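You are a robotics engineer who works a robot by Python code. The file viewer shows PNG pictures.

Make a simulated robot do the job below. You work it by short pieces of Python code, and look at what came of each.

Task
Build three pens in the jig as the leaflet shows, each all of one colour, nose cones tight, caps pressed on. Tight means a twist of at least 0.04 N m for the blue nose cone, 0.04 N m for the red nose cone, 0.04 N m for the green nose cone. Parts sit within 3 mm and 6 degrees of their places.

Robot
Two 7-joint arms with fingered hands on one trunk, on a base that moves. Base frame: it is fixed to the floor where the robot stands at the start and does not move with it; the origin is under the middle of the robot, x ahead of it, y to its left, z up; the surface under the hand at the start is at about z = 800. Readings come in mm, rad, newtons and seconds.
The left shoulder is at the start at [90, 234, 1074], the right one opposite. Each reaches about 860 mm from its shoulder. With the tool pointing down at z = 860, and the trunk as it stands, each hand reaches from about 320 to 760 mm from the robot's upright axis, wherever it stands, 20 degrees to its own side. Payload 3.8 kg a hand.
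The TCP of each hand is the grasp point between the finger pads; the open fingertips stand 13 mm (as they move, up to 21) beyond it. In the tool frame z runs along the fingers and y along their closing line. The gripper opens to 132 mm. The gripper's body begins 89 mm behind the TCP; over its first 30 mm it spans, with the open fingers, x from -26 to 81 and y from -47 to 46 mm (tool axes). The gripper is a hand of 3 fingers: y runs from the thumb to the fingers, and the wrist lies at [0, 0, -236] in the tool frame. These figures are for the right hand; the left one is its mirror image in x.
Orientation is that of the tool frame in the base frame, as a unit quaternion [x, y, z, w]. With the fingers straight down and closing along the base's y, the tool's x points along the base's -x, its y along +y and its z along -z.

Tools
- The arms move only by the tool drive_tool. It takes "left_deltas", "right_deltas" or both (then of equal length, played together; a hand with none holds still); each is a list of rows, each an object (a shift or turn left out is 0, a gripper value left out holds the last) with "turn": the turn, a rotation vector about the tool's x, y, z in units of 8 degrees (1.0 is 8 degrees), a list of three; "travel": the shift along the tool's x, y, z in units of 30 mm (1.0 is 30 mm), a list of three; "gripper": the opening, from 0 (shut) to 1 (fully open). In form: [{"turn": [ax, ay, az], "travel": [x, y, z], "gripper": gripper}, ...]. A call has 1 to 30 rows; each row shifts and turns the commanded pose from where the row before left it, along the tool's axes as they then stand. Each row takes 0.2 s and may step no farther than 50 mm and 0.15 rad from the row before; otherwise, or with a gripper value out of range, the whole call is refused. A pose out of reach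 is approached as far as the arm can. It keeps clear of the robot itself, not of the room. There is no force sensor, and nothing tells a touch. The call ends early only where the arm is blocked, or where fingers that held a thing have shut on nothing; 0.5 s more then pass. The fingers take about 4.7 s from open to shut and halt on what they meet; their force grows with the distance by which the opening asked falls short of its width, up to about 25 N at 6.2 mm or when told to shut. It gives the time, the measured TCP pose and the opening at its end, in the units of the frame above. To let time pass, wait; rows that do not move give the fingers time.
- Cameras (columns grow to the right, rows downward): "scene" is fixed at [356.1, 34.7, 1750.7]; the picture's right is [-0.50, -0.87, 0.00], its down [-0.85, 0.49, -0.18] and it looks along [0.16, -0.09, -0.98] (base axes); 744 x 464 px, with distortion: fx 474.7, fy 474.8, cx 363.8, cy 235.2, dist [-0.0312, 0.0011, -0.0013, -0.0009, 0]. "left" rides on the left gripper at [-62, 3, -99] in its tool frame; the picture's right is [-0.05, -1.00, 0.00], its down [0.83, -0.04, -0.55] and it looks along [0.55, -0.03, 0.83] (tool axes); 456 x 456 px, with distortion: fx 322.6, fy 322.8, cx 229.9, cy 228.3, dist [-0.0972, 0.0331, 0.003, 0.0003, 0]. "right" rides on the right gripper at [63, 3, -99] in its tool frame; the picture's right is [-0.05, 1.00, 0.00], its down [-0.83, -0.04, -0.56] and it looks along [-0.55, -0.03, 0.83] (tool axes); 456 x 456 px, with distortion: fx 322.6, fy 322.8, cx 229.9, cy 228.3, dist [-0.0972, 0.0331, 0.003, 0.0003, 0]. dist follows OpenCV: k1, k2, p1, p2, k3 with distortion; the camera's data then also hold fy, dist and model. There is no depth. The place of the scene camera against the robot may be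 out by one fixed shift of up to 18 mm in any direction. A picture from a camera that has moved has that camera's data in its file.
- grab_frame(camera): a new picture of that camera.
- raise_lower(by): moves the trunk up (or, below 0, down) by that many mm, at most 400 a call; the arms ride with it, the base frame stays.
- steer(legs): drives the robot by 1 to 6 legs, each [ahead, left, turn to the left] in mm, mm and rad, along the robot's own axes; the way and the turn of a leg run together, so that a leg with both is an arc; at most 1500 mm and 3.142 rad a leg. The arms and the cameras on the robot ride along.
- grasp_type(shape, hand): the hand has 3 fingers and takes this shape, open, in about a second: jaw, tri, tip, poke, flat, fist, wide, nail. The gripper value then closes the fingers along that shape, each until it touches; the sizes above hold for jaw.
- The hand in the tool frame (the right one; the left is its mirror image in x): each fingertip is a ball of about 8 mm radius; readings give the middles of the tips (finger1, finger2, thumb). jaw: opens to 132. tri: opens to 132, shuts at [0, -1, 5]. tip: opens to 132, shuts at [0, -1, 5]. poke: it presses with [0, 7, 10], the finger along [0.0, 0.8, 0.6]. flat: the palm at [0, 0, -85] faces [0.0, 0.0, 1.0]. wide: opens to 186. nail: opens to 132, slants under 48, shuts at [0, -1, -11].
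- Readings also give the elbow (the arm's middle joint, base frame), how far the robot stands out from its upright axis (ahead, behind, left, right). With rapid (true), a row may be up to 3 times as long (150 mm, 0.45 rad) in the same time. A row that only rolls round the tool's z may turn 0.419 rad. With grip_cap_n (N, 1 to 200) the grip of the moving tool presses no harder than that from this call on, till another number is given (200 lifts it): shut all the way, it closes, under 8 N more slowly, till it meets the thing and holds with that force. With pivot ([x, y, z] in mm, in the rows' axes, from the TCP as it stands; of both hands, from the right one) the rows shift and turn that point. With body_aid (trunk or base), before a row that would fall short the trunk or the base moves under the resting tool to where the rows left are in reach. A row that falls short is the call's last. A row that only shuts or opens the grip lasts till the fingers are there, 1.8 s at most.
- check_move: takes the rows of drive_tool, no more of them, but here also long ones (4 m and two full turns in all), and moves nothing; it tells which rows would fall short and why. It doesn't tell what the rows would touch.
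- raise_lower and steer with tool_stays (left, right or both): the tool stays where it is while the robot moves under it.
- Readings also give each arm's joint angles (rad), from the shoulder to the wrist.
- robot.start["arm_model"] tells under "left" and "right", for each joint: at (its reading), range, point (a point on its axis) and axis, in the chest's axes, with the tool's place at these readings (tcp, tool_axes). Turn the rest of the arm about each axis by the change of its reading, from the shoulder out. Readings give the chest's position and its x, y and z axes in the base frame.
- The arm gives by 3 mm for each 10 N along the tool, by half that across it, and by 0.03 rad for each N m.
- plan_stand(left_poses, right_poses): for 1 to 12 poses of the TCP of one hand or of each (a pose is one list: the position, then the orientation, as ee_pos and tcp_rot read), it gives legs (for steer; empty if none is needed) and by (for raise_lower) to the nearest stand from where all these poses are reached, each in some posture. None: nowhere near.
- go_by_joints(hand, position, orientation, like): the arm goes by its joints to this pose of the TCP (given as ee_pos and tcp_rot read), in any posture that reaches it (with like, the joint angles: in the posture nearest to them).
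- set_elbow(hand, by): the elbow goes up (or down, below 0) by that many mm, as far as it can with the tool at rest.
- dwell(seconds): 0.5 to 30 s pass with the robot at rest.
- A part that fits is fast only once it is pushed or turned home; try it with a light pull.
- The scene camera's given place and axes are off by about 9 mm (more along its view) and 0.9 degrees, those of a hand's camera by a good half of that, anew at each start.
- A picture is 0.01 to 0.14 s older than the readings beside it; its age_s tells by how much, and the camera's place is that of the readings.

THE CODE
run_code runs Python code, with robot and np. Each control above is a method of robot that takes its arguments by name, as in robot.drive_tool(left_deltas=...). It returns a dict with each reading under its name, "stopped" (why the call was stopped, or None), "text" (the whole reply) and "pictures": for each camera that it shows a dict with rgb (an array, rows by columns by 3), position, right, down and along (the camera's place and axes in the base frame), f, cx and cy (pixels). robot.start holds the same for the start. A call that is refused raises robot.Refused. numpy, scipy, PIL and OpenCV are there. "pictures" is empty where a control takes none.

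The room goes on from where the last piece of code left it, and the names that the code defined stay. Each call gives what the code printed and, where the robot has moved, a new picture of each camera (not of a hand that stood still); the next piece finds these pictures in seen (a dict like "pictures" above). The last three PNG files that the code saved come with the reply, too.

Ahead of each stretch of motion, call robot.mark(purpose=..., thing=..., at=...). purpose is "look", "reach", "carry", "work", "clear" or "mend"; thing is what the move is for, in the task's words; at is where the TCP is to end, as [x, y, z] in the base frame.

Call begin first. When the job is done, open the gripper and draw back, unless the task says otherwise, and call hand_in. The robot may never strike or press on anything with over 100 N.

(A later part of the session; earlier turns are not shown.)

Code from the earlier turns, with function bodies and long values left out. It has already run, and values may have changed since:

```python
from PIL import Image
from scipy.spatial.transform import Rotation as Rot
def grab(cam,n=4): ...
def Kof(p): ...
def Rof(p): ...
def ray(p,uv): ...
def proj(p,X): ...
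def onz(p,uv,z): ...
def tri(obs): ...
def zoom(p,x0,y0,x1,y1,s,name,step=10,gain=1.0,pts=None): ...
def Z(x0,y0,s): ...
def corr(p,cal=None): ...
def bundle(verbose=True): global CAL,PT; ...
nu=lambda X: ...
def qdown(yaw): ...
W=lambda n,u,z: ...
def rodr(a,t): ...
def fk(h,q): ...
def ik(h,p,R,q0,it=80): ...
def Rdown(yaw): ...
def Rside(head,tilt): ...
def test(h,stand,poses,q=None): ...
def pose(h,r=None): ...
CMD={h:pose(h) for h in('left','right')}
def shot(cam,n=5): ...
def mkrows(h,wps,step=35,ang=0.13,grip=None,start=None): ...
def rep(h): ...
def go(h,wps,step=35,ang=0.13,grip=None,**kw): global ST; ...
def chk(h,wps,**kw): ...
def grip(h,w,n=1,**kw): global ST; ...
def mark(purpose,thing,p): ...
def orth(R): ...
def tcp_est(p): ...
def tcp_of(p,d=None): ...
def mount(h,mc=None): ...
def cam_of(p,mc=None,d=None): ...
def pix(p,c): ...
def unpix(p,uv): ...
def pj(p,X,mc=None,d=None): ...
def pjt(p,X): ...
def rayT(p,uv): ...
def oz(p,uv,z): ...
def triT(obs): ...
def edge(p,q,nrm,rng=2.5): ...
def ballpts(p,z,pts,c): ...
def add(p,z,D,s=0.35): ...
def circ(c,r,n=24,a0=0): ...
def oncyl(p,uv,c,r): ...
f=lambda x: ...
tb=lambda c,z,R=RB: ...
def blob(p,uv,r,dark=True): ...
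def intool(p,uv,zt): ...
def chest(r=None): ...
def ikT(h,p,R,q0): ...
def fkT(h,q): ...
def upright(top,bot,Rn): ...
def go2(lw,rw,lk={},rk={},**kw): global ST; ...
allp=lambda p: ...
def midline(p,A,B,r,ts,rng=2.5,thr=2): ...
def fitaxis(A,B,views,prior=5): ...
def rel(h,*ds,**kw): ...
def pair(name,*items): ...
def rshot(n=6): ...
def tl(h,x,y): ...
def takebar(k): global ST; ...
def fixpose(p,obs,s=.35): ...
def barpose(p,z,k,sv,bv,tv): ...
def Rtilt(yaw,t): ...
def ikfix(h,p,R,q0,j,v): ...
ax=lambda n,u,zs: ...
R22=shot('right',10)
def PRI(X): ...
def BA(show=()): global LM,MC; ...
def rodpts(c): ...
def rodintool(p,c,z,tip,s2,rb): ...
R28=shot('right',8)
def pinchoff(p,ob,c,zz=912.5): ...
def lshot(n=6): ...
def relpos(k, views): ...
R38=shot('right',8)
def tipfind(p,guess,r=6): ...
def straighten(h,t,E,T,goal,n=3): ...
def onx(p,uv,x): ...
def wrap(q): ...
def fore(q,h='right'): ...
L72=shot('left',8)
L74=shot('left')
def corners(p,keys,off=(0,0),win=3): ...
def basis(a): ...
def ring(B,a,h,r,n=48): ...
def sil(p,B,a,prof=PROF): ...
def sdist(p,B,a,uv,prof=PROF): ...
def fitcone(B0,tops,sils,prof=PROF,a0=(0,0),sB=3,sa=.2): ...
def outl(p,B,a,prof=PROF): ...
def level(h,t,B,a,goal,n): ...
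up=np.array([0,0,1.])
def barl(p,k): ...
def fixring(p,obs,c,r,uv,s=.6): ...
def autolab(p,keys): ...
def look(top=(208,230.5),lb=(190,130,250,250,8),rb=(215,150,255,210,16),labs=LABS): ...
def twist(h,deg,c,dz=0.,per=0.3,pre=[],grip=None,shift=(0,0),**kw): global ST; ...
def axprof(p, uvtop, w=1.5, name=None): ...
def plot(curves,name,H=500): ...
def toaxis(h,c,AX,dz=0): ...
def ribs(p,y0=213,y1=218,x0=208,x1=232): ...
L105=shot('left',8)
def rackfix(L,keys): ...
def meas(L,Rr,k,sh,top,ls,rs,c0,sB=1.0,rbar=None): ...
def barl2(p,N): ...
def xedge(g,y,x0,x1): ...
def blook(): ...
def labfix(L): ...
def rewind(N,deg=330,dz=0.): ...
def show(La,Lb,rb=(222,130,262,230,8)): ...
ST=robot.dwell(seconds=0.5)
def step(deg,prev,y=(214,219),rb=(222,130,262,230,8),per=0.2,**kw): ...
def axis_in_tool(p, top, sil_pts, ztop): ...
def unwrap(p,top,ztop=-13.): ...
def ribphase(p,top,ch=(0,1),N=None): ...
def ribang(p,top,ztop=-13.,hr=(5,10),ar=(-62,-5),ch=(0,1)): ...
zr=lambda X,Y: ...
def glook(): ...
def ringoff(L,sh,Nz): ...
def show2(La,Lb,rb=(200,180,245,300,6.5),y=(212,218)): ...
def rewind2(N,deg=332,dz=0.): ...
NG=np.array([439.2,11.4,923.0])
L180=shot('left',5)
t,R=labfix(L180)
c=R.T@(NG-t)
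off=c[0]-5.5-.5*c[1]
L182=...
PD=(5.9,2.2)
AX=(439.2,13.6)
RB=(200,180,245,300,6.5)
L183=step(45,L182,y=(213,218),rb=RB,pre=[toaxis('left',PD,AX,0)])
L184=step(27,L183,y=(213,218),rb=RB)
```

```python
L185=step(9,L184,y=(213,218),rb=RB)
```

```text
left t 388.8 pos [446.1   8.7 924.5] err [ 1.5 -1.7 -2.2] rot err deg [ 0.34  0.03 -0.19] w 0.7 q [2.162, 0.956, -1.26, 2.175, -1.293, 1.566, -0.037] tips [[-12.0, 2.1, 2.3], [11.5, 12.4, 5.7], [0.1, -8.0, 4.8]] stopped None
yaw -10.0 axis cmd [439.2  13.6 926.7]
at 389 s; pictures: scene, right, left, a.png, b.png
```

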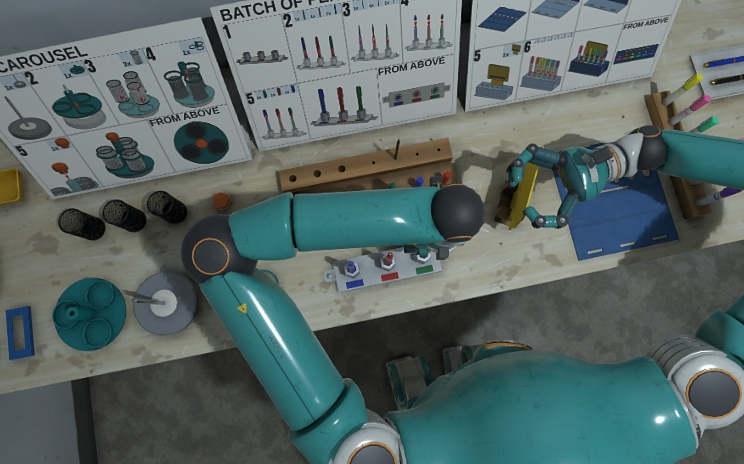

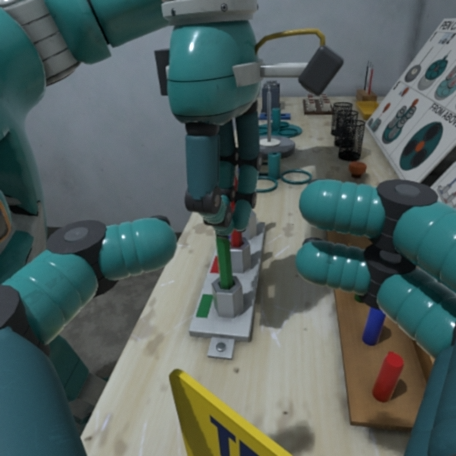

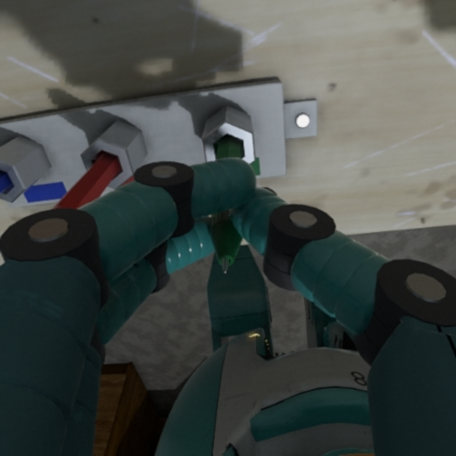

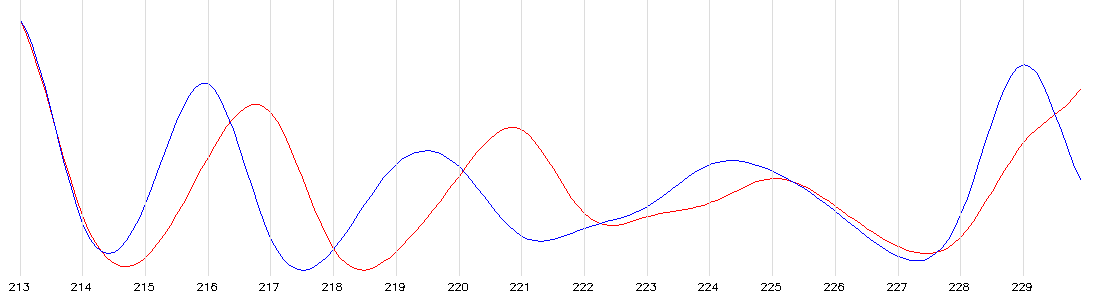

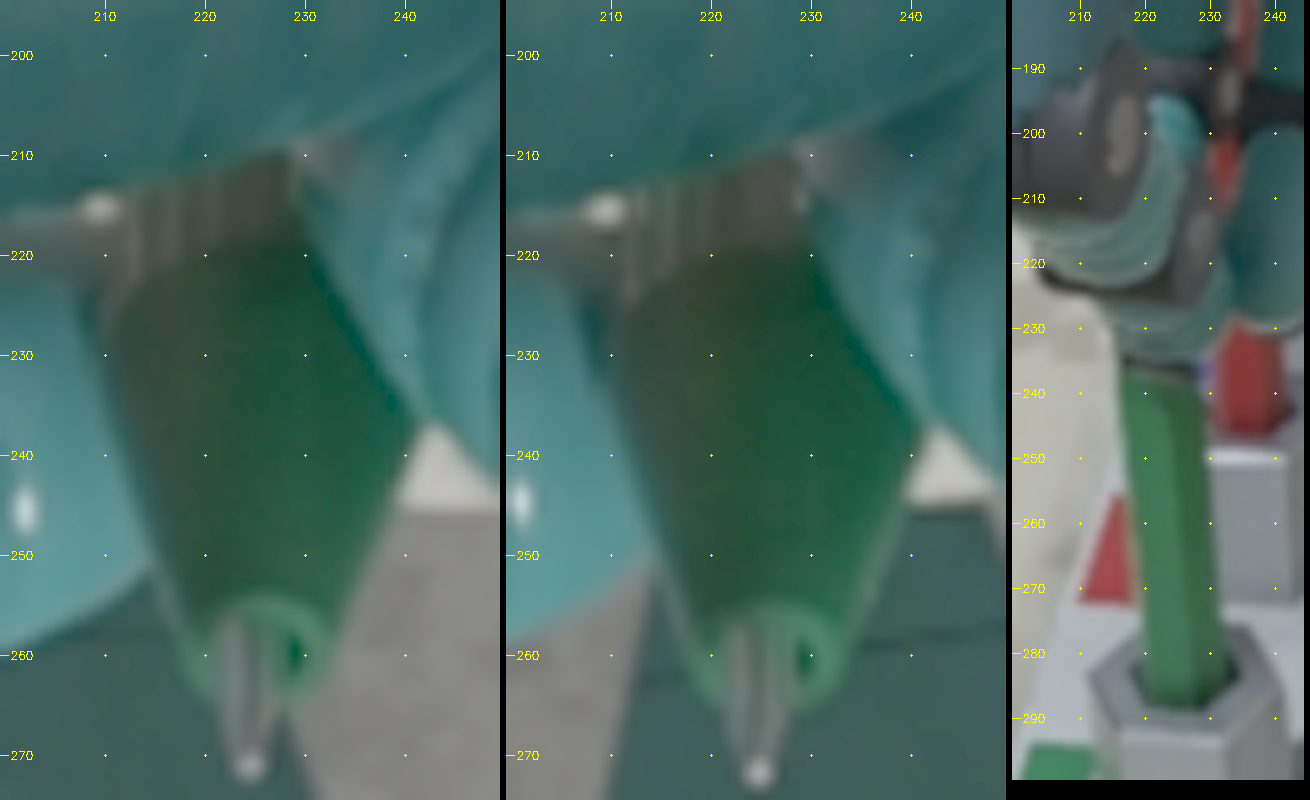

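```python
L186=step(18,L185,y=(213,218),rb=RB)
Image.open('a.png').save('c.png')
if ST['left_fingertips'][1][1]>8.5 and ST['left_fingertips'][2][1]<-6:
    L187=step(9,L186,y=(213,218),rb=RB)
```

```text
left t 389.6 pos [444.6   7.7 923.9] err [ 1.2 -1.2 -2.8] rot err deg [-0.24 -0.1  -0.36] w 0.0 q [2.131, 0.946, -1.223, 2.178, -1.307, 1.587, -0.34] tips [[-12.0, 2.1, 2.3], [11.5, 11.1, 4.2], [0.1, -8.0, 4.8]] stopped None
yaw -28.0 axis cmd [439.2  13.6 926.7]
left t 390.1 pos [442.7   6.4 925.2] err [ 0.1 -1.9 -1.5] rot err deg [-0.1   0.13 -0.08] w 0.0 q [2.129, 0.941, -1.222, 2.176, -1.302, 1.59, -0.49] tips [[-12.0, 2.1, 2.3], [11.5, 11.1, 4.2], [0.1, -8.0, 4.8]] stopped None
yaw -37.0 axis cmd [439.2  13.6 926.7]
at 390 s; pictures: scene, right, left, c.png, a.png, b.png
```

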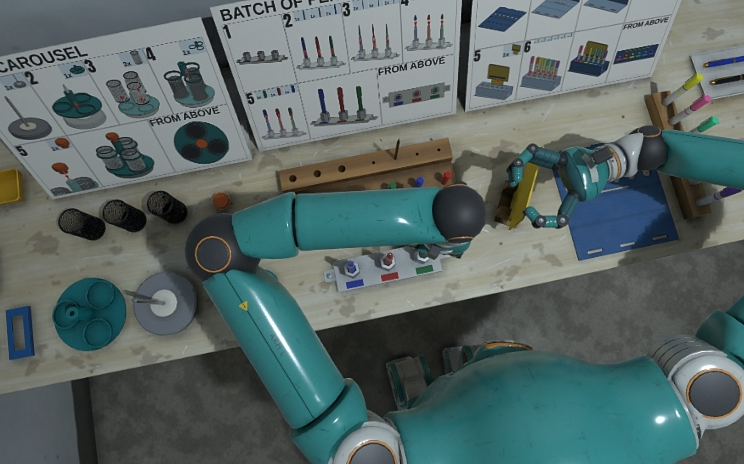

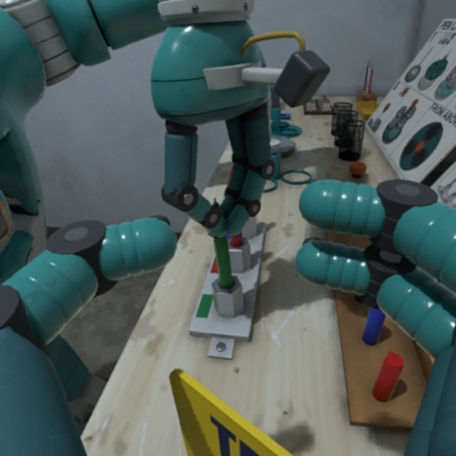

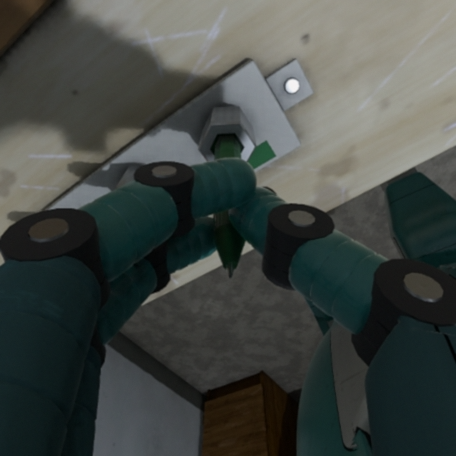

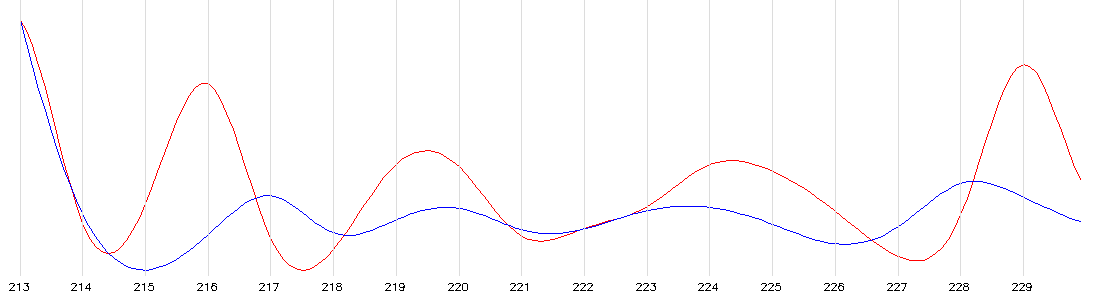

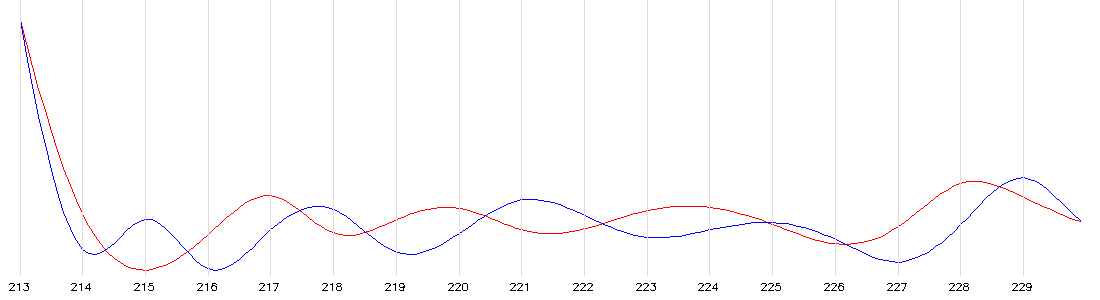

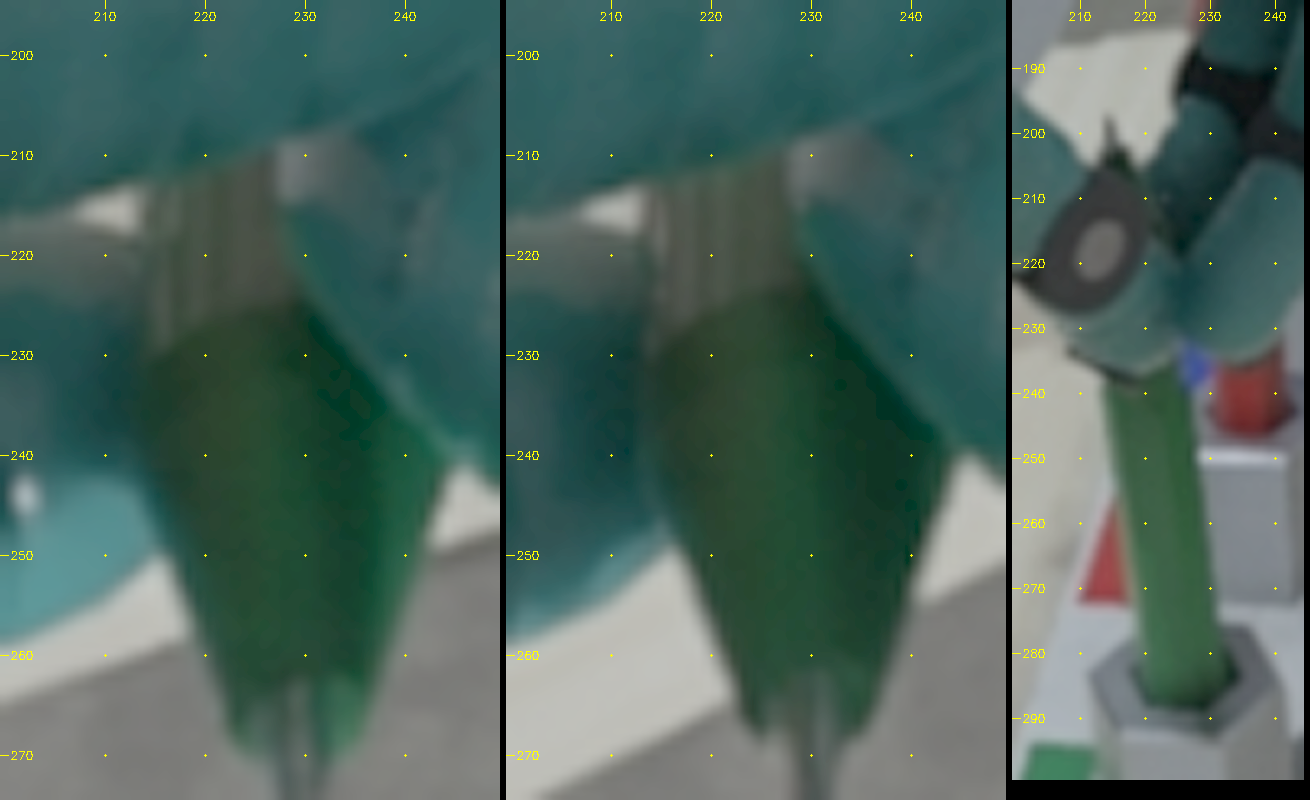

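```python
import inspect
rep('left')
print(CMD['left'])
```

```text
left t 390.1 pos [442.7   6.4 925.2] err [ 0.1 -1.9 -1.5] rot err deg [-0.1   0.13 -0.08] w 0.0 q [2.129, 0.941, -1.222, 2.176, -1.302, 1.59, -0.49] tips [[-12.0, 2.1, 2.3], [11.5, 11.1, 4.2], [0.1, -8.0, 4.8]] stopped None
(array([442.58795646,   8.29229324, 926.7       ]), array([[-0.79863551,  0.60181502,  0.        ],
       [ 0.60181502,  0.79863551, -0.        ],
       [ 0.        ,  0.        , -1.        ]]))
at 390 s; pictures: none, as the robot has not moved
```

```python
print(LM.keys())
mark('clear','green nose cone',(442.6,8.3,972))
grip('left',18,1)
L200=shot('left');R200=rshot()
rel('left',(0,0,46,3),grip=24)
L201=shot('left');R201=rshot();S201=shot('scene')
pair('a.png',(L200,150,150,330,330,4),(R201,170,150,300,330,4))
zoom(S201,200,40,560,300,3,'b.png',step=20,gain=1.3)
```

```text
dict_keys(['bC', 'bS1', 'bS2', 'barB', 'barG', 'barR', 'boltL', 'boltR', 'capB', 'capG', 'capR', 'conB', 'conG', 'conR', 'j1', 'j2', 'lb1', 'lb2', 'lb3', 'lb4', 'lg1', 'lg2', 'lg3', 'lg4', 'lr1', 'lr2', 'lr3', 'lr4', 'peg1', 'peg2', 'peg3', 'rbB', 'rbG', 'rbK', 'rbR', 'refB', 'refG', 'refK', 'refR', 'rk1', 'rk2', 'rk3', 'rk4', 'rk5', 's2B', 's2G', 's2K', 's2R', 'sockB', 'sockG', 'sockR', 'topB', 'topG', 'topR'])
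left t 391.3 pos [441.4   7.  925.9] err [-1.2 -1.3 -0.8] rot err deg [-0.1   0.13 -0.08] w 19.0 q [2.131, 0.941, -1.22, 2.178, -1.3, 1.59, -0.49] tips [[-12.3, 15.7, 4.9], [11.9, 16.8, 5.8], [0.4, -17.7, 4.4]] stopped None
left t 392.3 pos [441.7   6.2 972.3] err [-0.9 -2.1 -0.4] rot err deg [-0.11  0.02 -0.18] w 25.0 q [2.204, 0.951, -1.152, 2.128, -1.194, 1.66, -0.508] tips [[-11.8, 19.9, 5.8], [12.1, 20.1, 5.2], [0.3, -21.1, 3.2]] stopped None
at 392 s; pictures: scene, right, left, a.png, b.png
```

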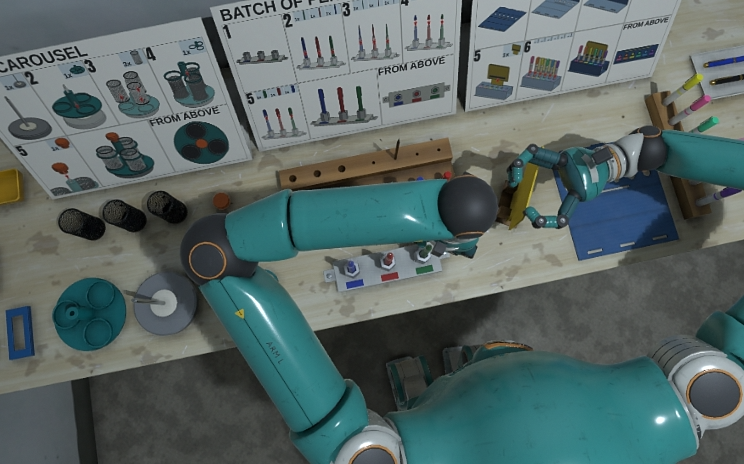

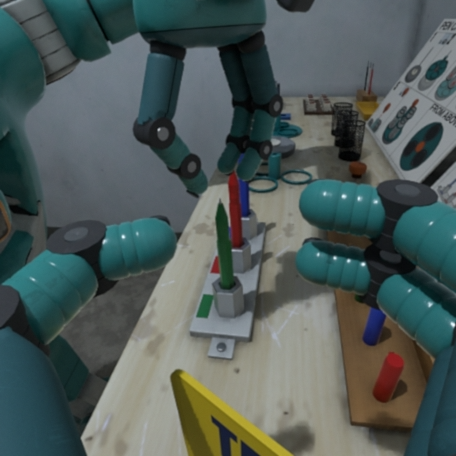

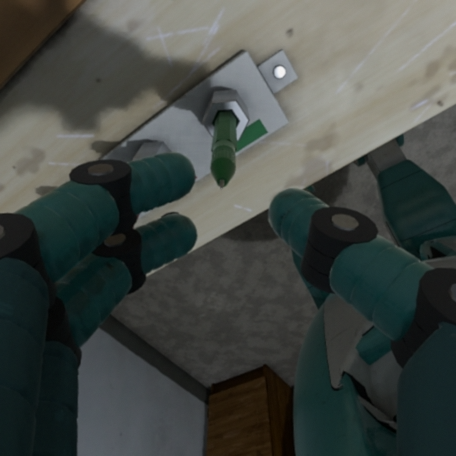

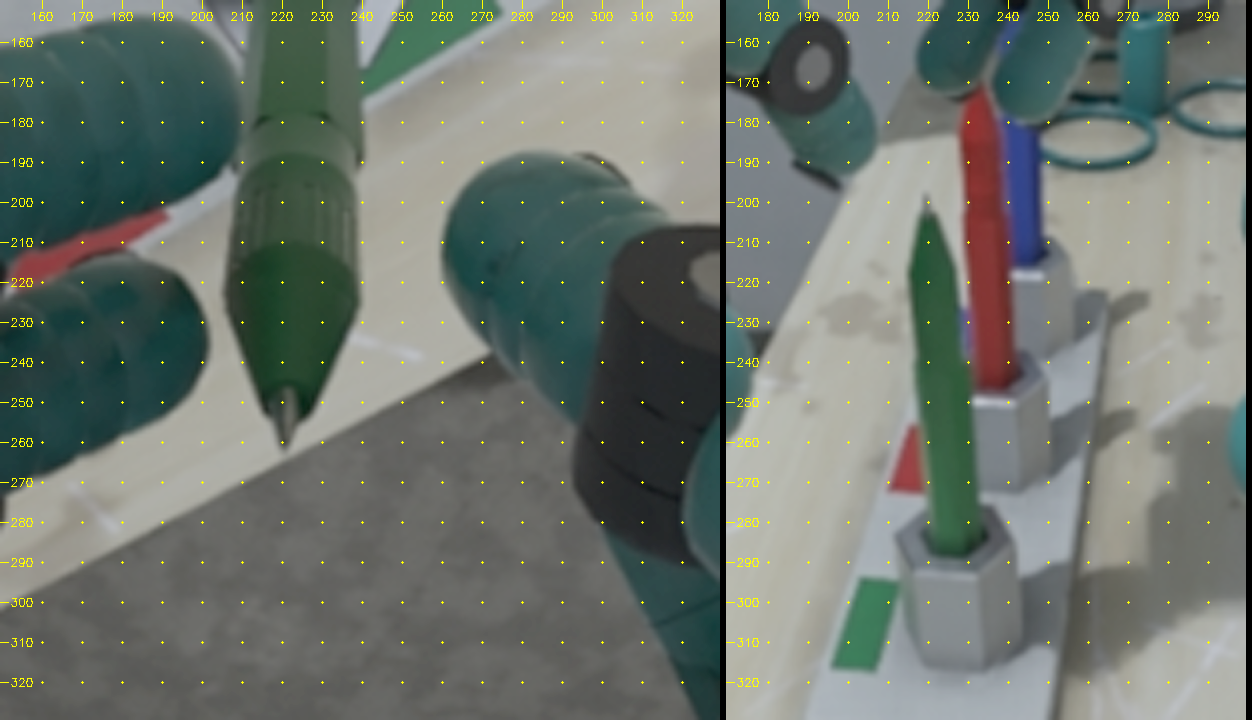

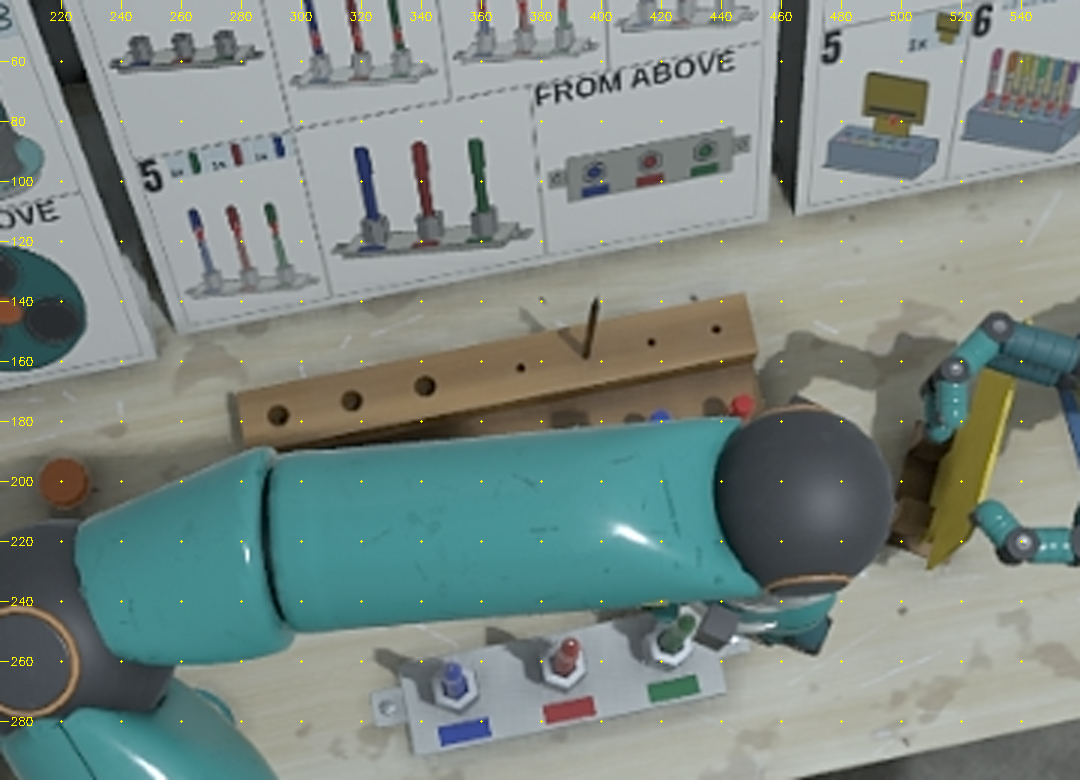

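```python
res=[]
for k,v in list(globals().items()):
    if isinstance(v,dict) and 'rgb' in v and 'cam' in v and v['cam'] in('left','right'):
        try:
            o,R=cam_of(v)
            for c in('capG','capB','capR'):
                X=np.array(LM[c])-[0,0,20];q=pj(v,X)[0];z=((X-o)@R)[2]
                if z>0 and (q>15).all() and (q<441).all() and abs(((X-o)@R)[:2]/z).max()<.8: res.append((round(z),k,c,q.round().tolist(),o.round().tolist()))
        except Exception as e: pass
res.sort()
for r in res[:60]: print(r)
```

```text
(109, 'L74', 'capG', [299.0, 297.0], [647.0, 93.0, 913.0])
(109, 'L75', 'capG', [300.0, 306.0], [649.0, 95.0, 911.0])
(119, 'L118', 'capG', [440.0, 333.0], [659.0, 145.0, 912.0])
(120, 'L74', 'capB', [422.0, 336.0], [647.0, 93.0, 913.0])
(120, 'L75', 'capB', [422.0, 345.0], [649.0, 95.0, 911.0])
(121, 'L117', 'capG', [439.0, 329.0], [658.0, 145.0, 914.0])
(133, 'L119', 'capG', [425.0, 290.0], [654.0, 146.0, 932.0])
(133, 'a0', 'capG', [425.0, 290.0], [654.0, 146.0, 932.0])
(134, 'L120', 'capG', [425.0, 290.0], [655.0, 146.0, 932.0])
(137, 'L72', 'capG', [284.0, 241.0], [649.0, 94.0, 946.0])
(137, 'L73', 'capG', [284.0, 240.0], [648.0, 93.0, 946.0])
(138, 'L76', 'capG', [289.0, 241.0], [648.0, 96.0, 947.0])
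(142, 'L116', 'capG', [410.0, 282.0], [658.0, 145.0, 941.0])
(143, 'R23', 'capR', [224.0, 409.0], [570.0, -81.0, 999.0])
(143, 'R24', 'capR', [228.0, 410.0], [570.0, -80.0, 1000.0])
(148, 'R23', 'capB', [110.0, 392.0], [570.0, -81.0, 999.0])
(148, 'R24', 'capB', [114.0, 393.0], [570.0, -80.0, 1000.0])
(149, 'L72', 'capB', [386.0, 280.0], [649.0, 94.0, 946.0])
(149, 'L73', 'capB', [386.0, 279.0], [648.0, 93.0, 946.0])
(150, 'L76', 'capB', [390.0, 279.0], [648.0, 96.0, 947.0])
(158, 'R22', 'capR', [224.0, 368.0], [552.0, -84.0, 1005.0])
(163, 'L12', 'capG', [413.0, 47.0], [670.0, 84.0, 1026.0])
(163, 'R22', 'capB', [119.0, 355.0], [552.0, -84.0, 1005.0])
(170, 'R22', 'capG', [27.0, 340.0], [552.0, -84.0, 1005.0])
(170, 'R38', 'capB', [404.0, 96.0], [680.0, 28.0, 1016.0])
(170, 'R39', 'capB', [407.0, 93.0], [681.0, 30.0, 1016.0])
(170, 'R40', 'capB', [407.0, 93.0], [681.0, 30.0, 1016.0])
(178, 'R41', 'capB', [397.0, 88.0], [679.0, 30.0, 1026.0])
(184, 'R25', 'capR', [232.0, 419.0], [572.0, -80.0, 1050.0])
(184, 'R26', 'capR', [231.0, 419.0], [572.0, -81.0, 1050.0])
(185, 'R28', 'capR', [359.0, 143.0], [680.0, -61.0, 1016.0])
(185, 'R29', 'capR', [360.0, 142.0], [680.0, -60.0, 1017.0])
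(185, 'R29b', 'capR', [360.0, 142.0], [680.0, -60.0, 1017.0])
(189, 'R25', 'capB', [142.0, 406.0], [572.0, -80.0, 1050.0])
(190, 'R26', 'capB', [141.0, 406.0], [572.0, -81.0, 1050.0])
(192, 'R37', 'capG', [19.0, 27.0], [477.0, -25.0, 1072.0])
(192, 'R38', 'capG', [333.0, 170.0], [680.0, 28.0, 1016.0])
(192, 'R39', 'capG', [336.0, 168.0], [681.0, 30.0, 1016.0])
(192, 'R40', 'capG', [336.0, 168.0], [681.0, 30.0, 1016.0])
(195, 'R30', 'capR', [352.0, 139.0], [680.0, -61.0, 1028.0])
(195, 'R31', 'capR', [352.0, 138.0], [680.0, -61.0, 1028.0])
(196, 'R25', 'capG', [60.0, 391.0], [572.0, -80.0, 1050.0])
(197, 'R26', 'capG', [60.0, 391.0], [572.0, -81.0, 1050.0])
(200, 'R41', 'capG', [329.0, 160.0], [679.0, 30.0, 1026.0])
(206, 'R28', 'capB', [297.0, 211.0], [680.0, -61.0, 1016.0])
(206, 'R29', 'capB', [298.0, 210.0], [680.0, -60.0, 1017.0])
(206, 'R29b', 'capB', [298.0, 210.0], [680.0, -60.0, 1017.0])
(207, 'L90', 'capG', [437.0, 207.0], [441.0, 139.0, 1016.0])
(213, 'L113', 'capG', [28.0, 223.0], [401.0, 34.0, 1015.0])
(216, 'R30', 'capB', [294.0, 204.0], [680.0, -61.0, 1028.0])
(216, 'R31', 'capB', [294.0, 203.0], [680.0, -61.0, 1028.0])
(220, 'R60', 'capR', [301.0, 409.0], [686.0, -276.0, 949.0])
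(225, 'L114', 'capG', [53.0, 249.0], [393.0, 40.0, 1014.0])
(225, 'L115', 'capG', [50.0, 246.0], [393.0, 41.0, 1015.0])
(228, 'R28', 'capG', [243.0, 266.0], [680.0, -61.0, 1016.0])
(228, 'R29', 'capG', [244.0, 265.0], [680.0, -60.0, 1017.0])
(228, 'R29b', 'capG', [244.0, 265.0], [680.0, -60.0, 1017.0])
(229, 'R27', 'capR', [326.0, 119.0], [675.0, -62.0, 1069.0])
(232, 'L105', 'capG', [389.0, 265.0], [418.0, 139.0, 1015.0])
(232, 'L92', 'capB', [32.0, 258.0], [388.0, 65.0, 1016.0])
at 392 s; pictures: none, as the robot has not moved
```

```python
pair('a.png',(L74,250,220,456,420,4,{'gain':1.7}),(L72,240,170,440,350,4,{'gain':1.7}))
pair('b.png',(R28,210,80,400,310,4,{'gain':1.7}),(R38,300,40,450,210,4,{'gain':1.7}))
pair('c.png',(R22,0,290,270,420,5,{'gain':1.7}))
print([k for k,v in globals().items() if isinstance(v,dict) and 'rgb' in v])
```

```text
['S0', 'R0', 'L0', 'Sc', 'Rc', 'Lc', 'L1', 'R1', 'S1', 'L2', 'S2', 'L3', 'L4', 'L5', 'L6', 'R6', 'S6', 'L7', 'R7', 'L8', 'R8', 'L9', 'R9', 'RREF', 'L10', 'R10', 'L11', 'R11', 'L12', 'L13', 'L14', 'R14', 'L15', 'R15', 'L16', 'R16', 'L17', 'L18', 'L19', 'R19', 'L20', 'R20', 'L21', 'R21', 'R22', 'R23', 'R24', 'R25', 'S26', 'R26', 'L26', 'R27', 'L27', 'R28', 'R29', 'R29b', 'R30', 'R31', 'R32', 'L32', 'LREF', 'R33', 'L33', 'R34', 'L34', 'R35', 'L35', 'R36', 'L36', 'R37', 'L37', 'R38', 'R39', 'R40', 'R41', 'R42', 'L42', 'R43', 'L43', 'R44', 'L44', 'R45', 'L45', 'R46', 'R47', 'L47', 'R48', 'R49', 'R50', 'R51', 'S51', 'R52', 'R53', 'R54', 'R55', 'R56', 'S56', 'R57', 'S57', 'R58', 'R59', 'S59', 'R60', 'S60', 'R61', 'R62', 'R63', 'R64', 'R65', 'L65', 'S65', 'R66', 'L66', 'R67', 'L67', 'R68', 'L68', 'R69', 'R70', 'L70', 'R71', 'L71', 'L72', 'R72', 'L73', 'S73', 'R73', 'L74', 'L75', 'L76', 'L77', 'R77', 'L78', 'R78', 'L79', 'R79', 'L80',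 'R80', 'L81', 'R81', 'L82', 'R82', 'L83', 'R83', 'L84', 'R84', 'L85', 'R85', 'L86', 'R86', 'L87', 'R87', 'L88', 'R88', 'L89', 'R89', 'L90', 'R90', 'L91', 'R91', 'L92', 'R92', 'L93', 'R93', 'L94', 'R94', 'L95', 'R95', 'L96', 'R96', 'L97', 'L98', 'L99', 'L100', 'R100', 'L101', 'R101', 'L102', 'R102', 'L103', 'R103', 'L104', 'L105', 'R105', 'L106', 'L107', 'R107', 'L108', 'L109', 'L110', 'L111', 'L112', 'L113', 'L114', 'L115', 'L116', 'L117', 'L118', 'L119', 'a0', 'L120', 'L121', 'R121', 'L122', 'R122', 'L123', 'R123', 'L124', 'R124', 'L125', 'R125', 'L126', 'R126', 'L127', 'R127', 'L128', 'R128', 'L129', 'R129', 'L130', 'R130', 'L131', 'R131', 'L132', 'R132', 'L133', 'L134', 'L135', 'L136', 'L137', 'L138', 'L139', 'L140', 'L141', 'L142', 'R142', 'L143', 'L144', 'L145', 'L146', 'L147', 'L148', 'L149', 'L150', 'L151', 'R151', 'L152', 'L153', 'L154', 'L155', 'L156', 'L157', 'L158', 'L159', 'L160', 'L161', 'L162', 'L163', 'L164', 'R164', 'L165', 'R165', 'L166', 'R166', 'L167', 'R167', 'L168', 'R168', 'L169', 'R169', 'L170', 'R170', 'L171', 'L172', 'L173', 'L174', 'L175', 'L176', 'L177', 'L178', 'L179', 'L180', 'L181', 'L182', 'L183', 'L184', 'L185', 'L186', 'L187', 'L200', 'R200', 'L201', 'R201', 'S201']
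at 392 s; pictures: a.png, b.png, c.png
```

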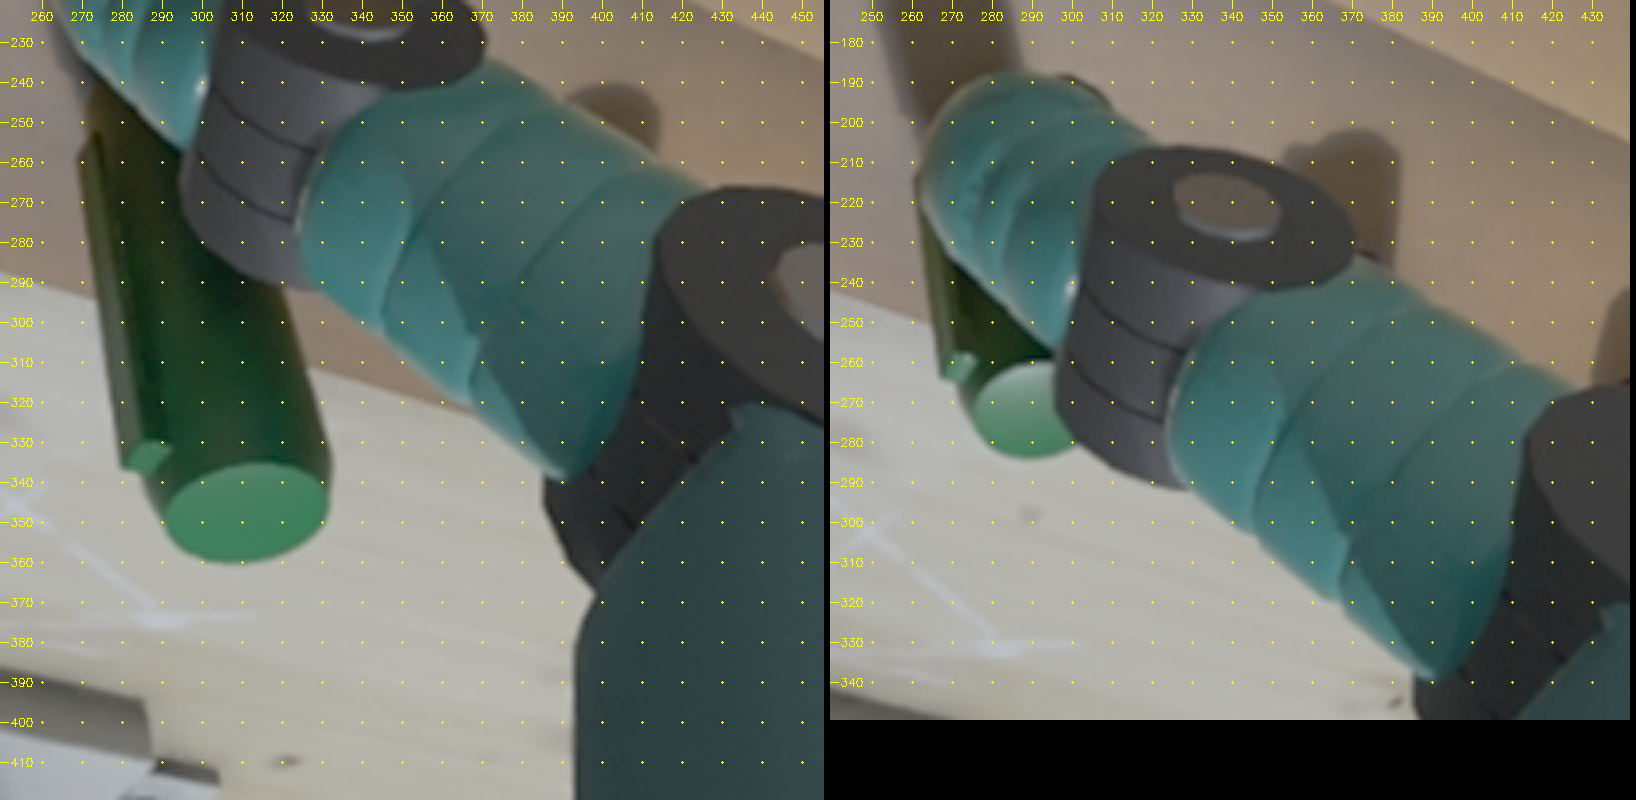

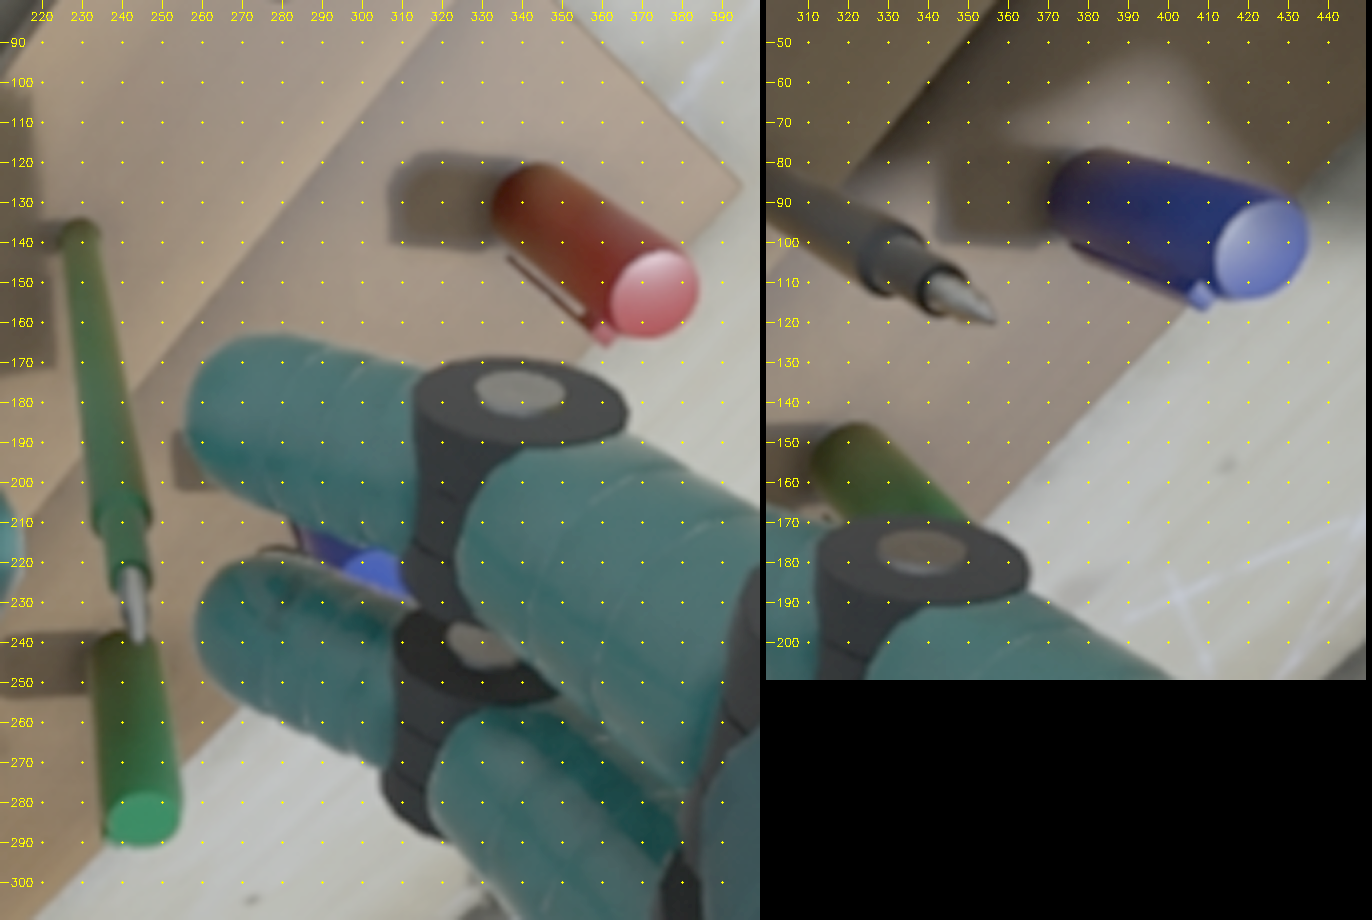

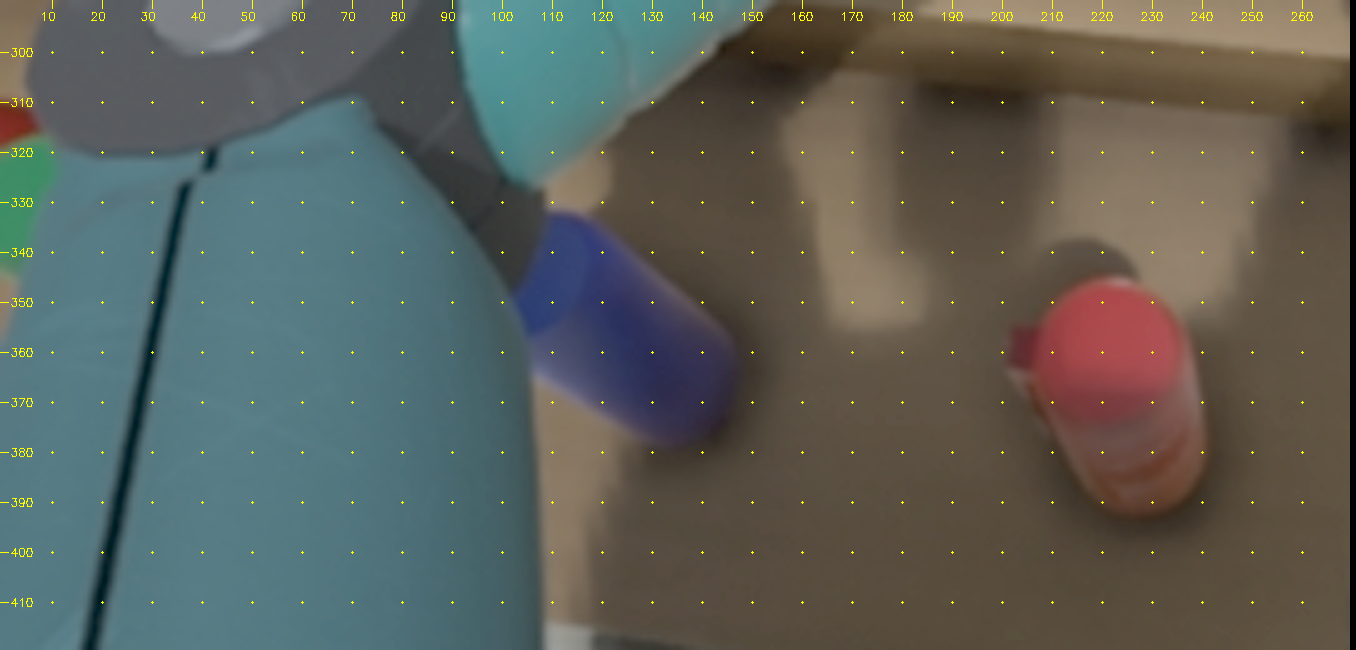

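```python
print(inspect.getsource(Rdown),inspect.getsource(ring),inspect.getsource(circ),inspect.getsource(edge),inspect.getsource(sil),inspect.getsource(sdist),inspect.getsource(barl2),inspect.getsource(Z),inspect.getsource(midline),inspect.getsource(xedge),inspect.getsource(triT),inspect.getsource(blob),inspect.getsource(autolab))
z=Z(250,220,4)
top=[z(166,520),z(200,477),z(260,463),z(312,474),z(330,502),z(305,543),z(240,563),z(185,550)]
P=np.array([oz(L74,q,856) for q in top]);print(P.round(1))
def cfit(P):
    A=np.c_[2*P[:,:2],np.ones(len(P))];s=np.linalg.lstsq(A,(P[:,:2]**2).sum(1),rcond=None)[0];return s[:2],np.sqrt(s[2]+s[:2]@s[:2])
print(cfit(P))
for zc in (851,852,853):
    print(zc,[ (oz(L74,q,zc)[:2]-cfit(P)[0]).round(1).tolist() for q in (z(122,467),z(145,440),z(172,448),z(150,475))])
z=Z(0,290,5)
print([oz(R22,q,852).round(1) for q in (z(1012,328),z(1010,366))],oz(R22,z(1108,352),856))
print({k:np.round(LM[k],1).tolist() for k in LM})
```

```text
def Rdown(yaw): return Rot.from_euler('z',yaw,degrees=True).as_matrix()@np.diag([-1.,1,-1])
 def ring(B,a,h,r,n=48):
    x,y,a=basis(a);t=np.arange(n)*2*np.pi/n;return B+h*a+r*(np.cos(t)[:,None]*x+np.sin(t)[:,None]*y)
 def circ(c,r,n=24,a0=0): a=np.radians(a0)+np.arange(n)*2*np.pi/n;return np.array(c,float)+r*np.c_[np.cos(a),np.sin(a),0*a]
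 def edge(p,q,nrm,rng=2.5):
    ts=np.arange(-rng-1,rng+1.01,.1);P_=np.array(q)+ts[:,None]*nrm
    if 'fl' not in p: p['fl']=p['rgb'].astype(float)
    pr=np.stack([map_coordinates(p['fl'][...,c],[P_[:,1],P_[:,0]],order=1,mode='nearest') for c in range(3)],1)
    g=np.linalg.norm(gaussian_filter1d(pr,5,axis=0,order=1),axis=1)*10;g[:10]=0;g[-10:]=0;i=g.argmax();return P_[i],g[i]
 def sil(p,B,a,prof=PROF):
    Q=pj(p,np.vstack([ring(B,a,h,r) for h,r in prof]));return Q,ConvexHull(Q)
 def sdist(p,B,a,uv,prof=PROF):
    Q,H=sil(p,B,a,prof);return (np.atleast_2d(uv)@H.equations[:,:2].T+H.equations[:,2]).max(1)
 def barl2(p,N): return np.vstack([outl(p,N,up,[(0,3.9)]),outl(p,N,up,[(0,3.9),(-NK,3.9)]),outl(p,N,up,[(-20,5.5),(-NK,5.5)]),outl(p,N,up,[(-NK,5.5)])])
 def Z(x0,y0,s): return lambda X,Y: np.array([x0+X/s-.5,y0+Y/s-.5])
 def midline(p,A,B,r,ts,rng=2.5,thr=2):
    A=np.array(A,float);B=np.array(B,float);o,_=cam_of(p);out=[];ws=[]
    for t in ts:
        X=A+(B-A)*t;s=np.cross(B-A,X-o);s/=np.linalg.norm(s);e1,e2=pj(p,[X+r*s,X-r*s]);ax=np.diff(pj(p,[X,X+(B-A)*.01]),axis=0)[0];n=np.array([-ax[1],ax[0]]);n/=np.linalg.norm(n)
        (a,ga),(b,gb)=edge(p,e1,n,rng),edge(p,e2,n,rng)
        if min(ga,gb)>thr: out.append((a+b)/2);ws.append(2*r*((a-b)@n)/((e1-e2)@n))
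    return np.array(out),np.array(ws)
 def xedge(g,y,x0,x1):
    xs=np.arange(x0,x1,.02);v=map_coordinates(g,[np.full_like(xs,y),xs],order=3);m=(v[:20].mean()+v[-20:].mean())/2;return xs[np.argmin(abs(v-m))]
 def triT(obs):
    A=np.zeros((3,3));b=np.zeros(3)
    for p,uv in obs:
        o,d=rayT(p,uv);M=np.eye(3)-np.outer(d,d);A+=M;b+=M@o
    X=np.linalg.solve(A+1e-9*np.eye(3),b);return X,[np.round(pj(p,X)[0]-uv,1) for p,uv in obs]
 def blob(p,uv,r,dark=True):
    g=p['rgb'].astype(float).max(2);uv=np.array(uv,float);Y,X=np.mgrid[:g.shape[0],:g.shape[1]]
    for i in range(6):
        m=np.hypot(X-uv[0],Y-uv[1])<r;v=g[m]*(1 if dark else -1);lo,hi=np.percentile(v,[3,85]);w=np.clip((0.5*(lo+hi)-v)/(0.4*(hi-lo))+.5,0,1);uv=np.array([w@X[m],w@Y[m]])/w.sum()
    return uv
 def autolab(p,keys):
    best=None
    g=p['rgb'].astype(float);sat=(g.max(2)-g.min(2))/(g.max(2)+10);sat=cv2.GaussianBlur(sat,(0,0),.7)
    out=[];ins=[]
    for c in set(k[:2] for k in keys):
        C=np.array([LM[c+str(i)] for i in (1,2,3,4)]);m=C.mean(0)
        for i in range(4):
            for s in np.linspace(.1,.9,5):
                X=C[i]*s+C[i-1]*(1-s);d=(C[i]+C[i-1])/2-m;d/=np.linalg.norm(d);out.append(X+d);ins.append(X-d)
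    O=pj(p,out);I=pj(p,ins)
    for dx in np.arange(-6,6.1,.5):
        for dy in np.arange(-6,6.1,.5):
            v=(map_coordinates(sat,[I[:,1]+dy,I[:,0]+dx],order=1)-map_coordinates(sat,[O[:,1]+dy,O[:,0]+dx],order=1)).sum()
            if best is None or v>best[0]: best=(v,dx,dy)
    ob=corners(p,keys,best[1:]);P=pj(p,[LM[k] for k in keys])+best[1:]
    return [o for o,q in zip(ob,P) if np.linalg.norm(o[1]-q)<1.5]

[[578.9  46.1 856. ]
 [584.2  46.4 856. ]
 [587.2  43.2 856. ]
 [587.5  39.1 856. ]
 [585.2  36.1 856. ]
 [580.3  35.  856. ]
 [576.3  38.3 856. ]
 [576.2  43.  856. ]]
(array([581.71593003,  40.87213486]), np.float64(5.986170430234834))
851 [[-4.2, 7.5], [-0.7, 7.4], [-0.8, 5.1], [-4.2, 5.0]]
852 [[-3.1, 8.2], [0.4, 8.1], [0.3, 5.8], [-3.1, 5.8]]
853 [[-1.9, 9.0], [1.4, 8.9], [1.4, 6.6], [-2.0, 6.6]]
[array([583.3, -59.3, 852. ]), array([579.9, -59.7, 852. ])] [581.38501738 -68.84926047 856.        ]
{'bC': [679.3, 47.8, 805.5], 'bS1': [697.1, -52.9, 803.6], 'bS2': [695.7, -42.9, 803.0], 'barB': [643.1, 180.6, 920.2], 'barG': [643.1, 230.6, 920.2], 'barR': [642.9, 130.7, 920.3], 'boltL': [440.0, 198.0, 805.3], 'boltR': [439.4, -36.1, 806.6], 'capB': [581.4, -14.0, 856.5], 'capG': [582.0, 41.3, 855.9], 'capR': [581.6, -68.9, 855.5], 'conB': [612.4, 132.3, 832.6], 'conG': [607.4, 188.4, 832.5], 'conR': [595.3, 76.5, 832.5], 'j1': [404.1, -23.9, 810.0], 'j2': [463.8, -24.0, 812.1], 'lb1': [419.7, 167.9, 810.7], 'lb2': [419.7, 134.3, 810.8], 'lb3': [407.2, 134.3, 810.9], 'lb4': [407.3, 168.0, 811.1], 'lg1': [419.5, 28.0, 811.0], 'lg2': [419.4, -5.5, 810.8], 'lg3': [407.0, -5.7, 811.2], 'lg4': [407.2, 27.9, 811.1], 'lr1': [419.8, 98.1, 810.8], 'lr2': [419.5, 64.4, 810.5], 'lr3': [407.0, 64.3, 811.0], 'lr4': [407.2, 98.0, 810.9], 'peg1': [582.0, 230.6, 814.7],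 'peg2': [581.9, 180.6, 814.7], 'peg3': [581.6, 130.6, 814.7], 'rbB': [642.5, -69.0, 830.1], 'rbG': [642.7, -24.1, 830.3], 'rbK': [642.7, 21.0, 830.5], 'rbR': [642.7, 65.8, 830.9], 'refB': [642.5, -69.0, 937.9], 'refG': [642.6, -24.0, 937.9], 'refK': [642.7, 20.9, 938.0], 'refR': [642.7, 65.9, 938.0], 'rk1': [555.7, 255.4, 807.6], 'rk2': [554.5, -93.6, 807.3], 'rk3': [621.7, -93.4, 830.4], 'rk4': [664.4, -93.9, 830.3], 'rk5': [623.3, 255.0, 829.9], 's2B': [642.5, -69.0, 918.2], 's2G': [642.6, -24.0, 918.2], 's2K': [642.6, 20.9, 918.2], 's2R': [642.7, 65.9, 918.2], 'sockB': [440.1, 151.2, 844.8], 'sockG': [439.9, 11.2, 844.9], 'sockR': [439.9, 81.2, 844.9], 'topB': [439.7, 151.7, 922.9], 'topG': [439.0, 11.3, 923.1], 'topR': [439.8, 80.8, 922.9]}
at 392 s; pictures: none, as the robot has not moved
```

```python
from scipy.interpolate import PchipInterpolator
def yawof(R): return np.degrees(np.arctan2(-R[0,1],R[1,1]))
def sweep(h,pts,ss,yaw1,Q=None,n=None):
    p0,R0_=CMD[h];y0=yawof(R0_);Q0=Rot.from_matrix(Rdown(y0).T@R0_).as_rotvec();Q1=np.zeros(3) if Q is None else Q
    n=n or int(np.ceil(abs(np.radians(yaw1-y0))/.145));f=PchipInterpolator([0]+list(ss),np.vstack([p0]+list(pts)))
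    return [(f(i/n),Rdown(y0+(yaw1-y0)*i/n)@Rot.from_rotvec(Q0+(Q1-Q0)*i/n).as_matrix(),{'n':1}) for i in range(1,n+1)]
w=sweep('left',[(490,1,960),(584.6,-11.5,882)],[.33,1],105)
chk('left',w)
t=robot.check_move(left_deltas=mkrows('left',w)[0])['text']
print(t)
```

```text
18 every row is in reach
left fingertips at the last pose, as now bent (base frame): [[530.0, -187.0, 875.0], [529.0, -211.0, 875.0], [571.0, -202.0, 876.0]]
every row is in reach
left fingertips at the last pose, as now bent (base frame): [[530.0, -187.0, 875.0], [529.0, -211.0, 875.0], [571.0, -202.0, 876.0]]
at 392 s; pictures: scene
```

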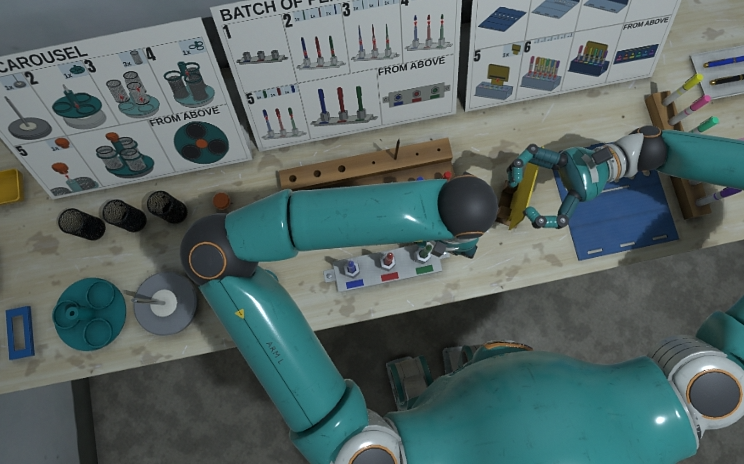

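```python
mark('reach','blue cap',(584.2,-13.3,849))
go('left',w,grip=20)
L202=shot('left');R202=rshot()
CAP=[(0,7),(45.5,7),(48,6)]
zoom(L202,150,60,310,230,6,'a.png',gain=1.5,pts=np.vstack([outl(L202,np.array([581.6,-14,808.5]),up,CAP),pj(L202,circ((581.6,-14,856.5),6))]))
```

```text
left t 396.3 pos [585.  -12.1 880.7] err [ 0.4 -0.6 -1.3] rot err deg [-0.3   0.16 -0.04] w 19.6 q [2.211, 0.82, -1.534, 1.651, -1.326, 1.424, 1.543] tips [[-12.3, 17.8, 4.7], [12.2, 18.2, 4.6], [0.2, -18.6, 4.1]] stopped None
at 396 s; pictures: scene, right, left, a.png
```

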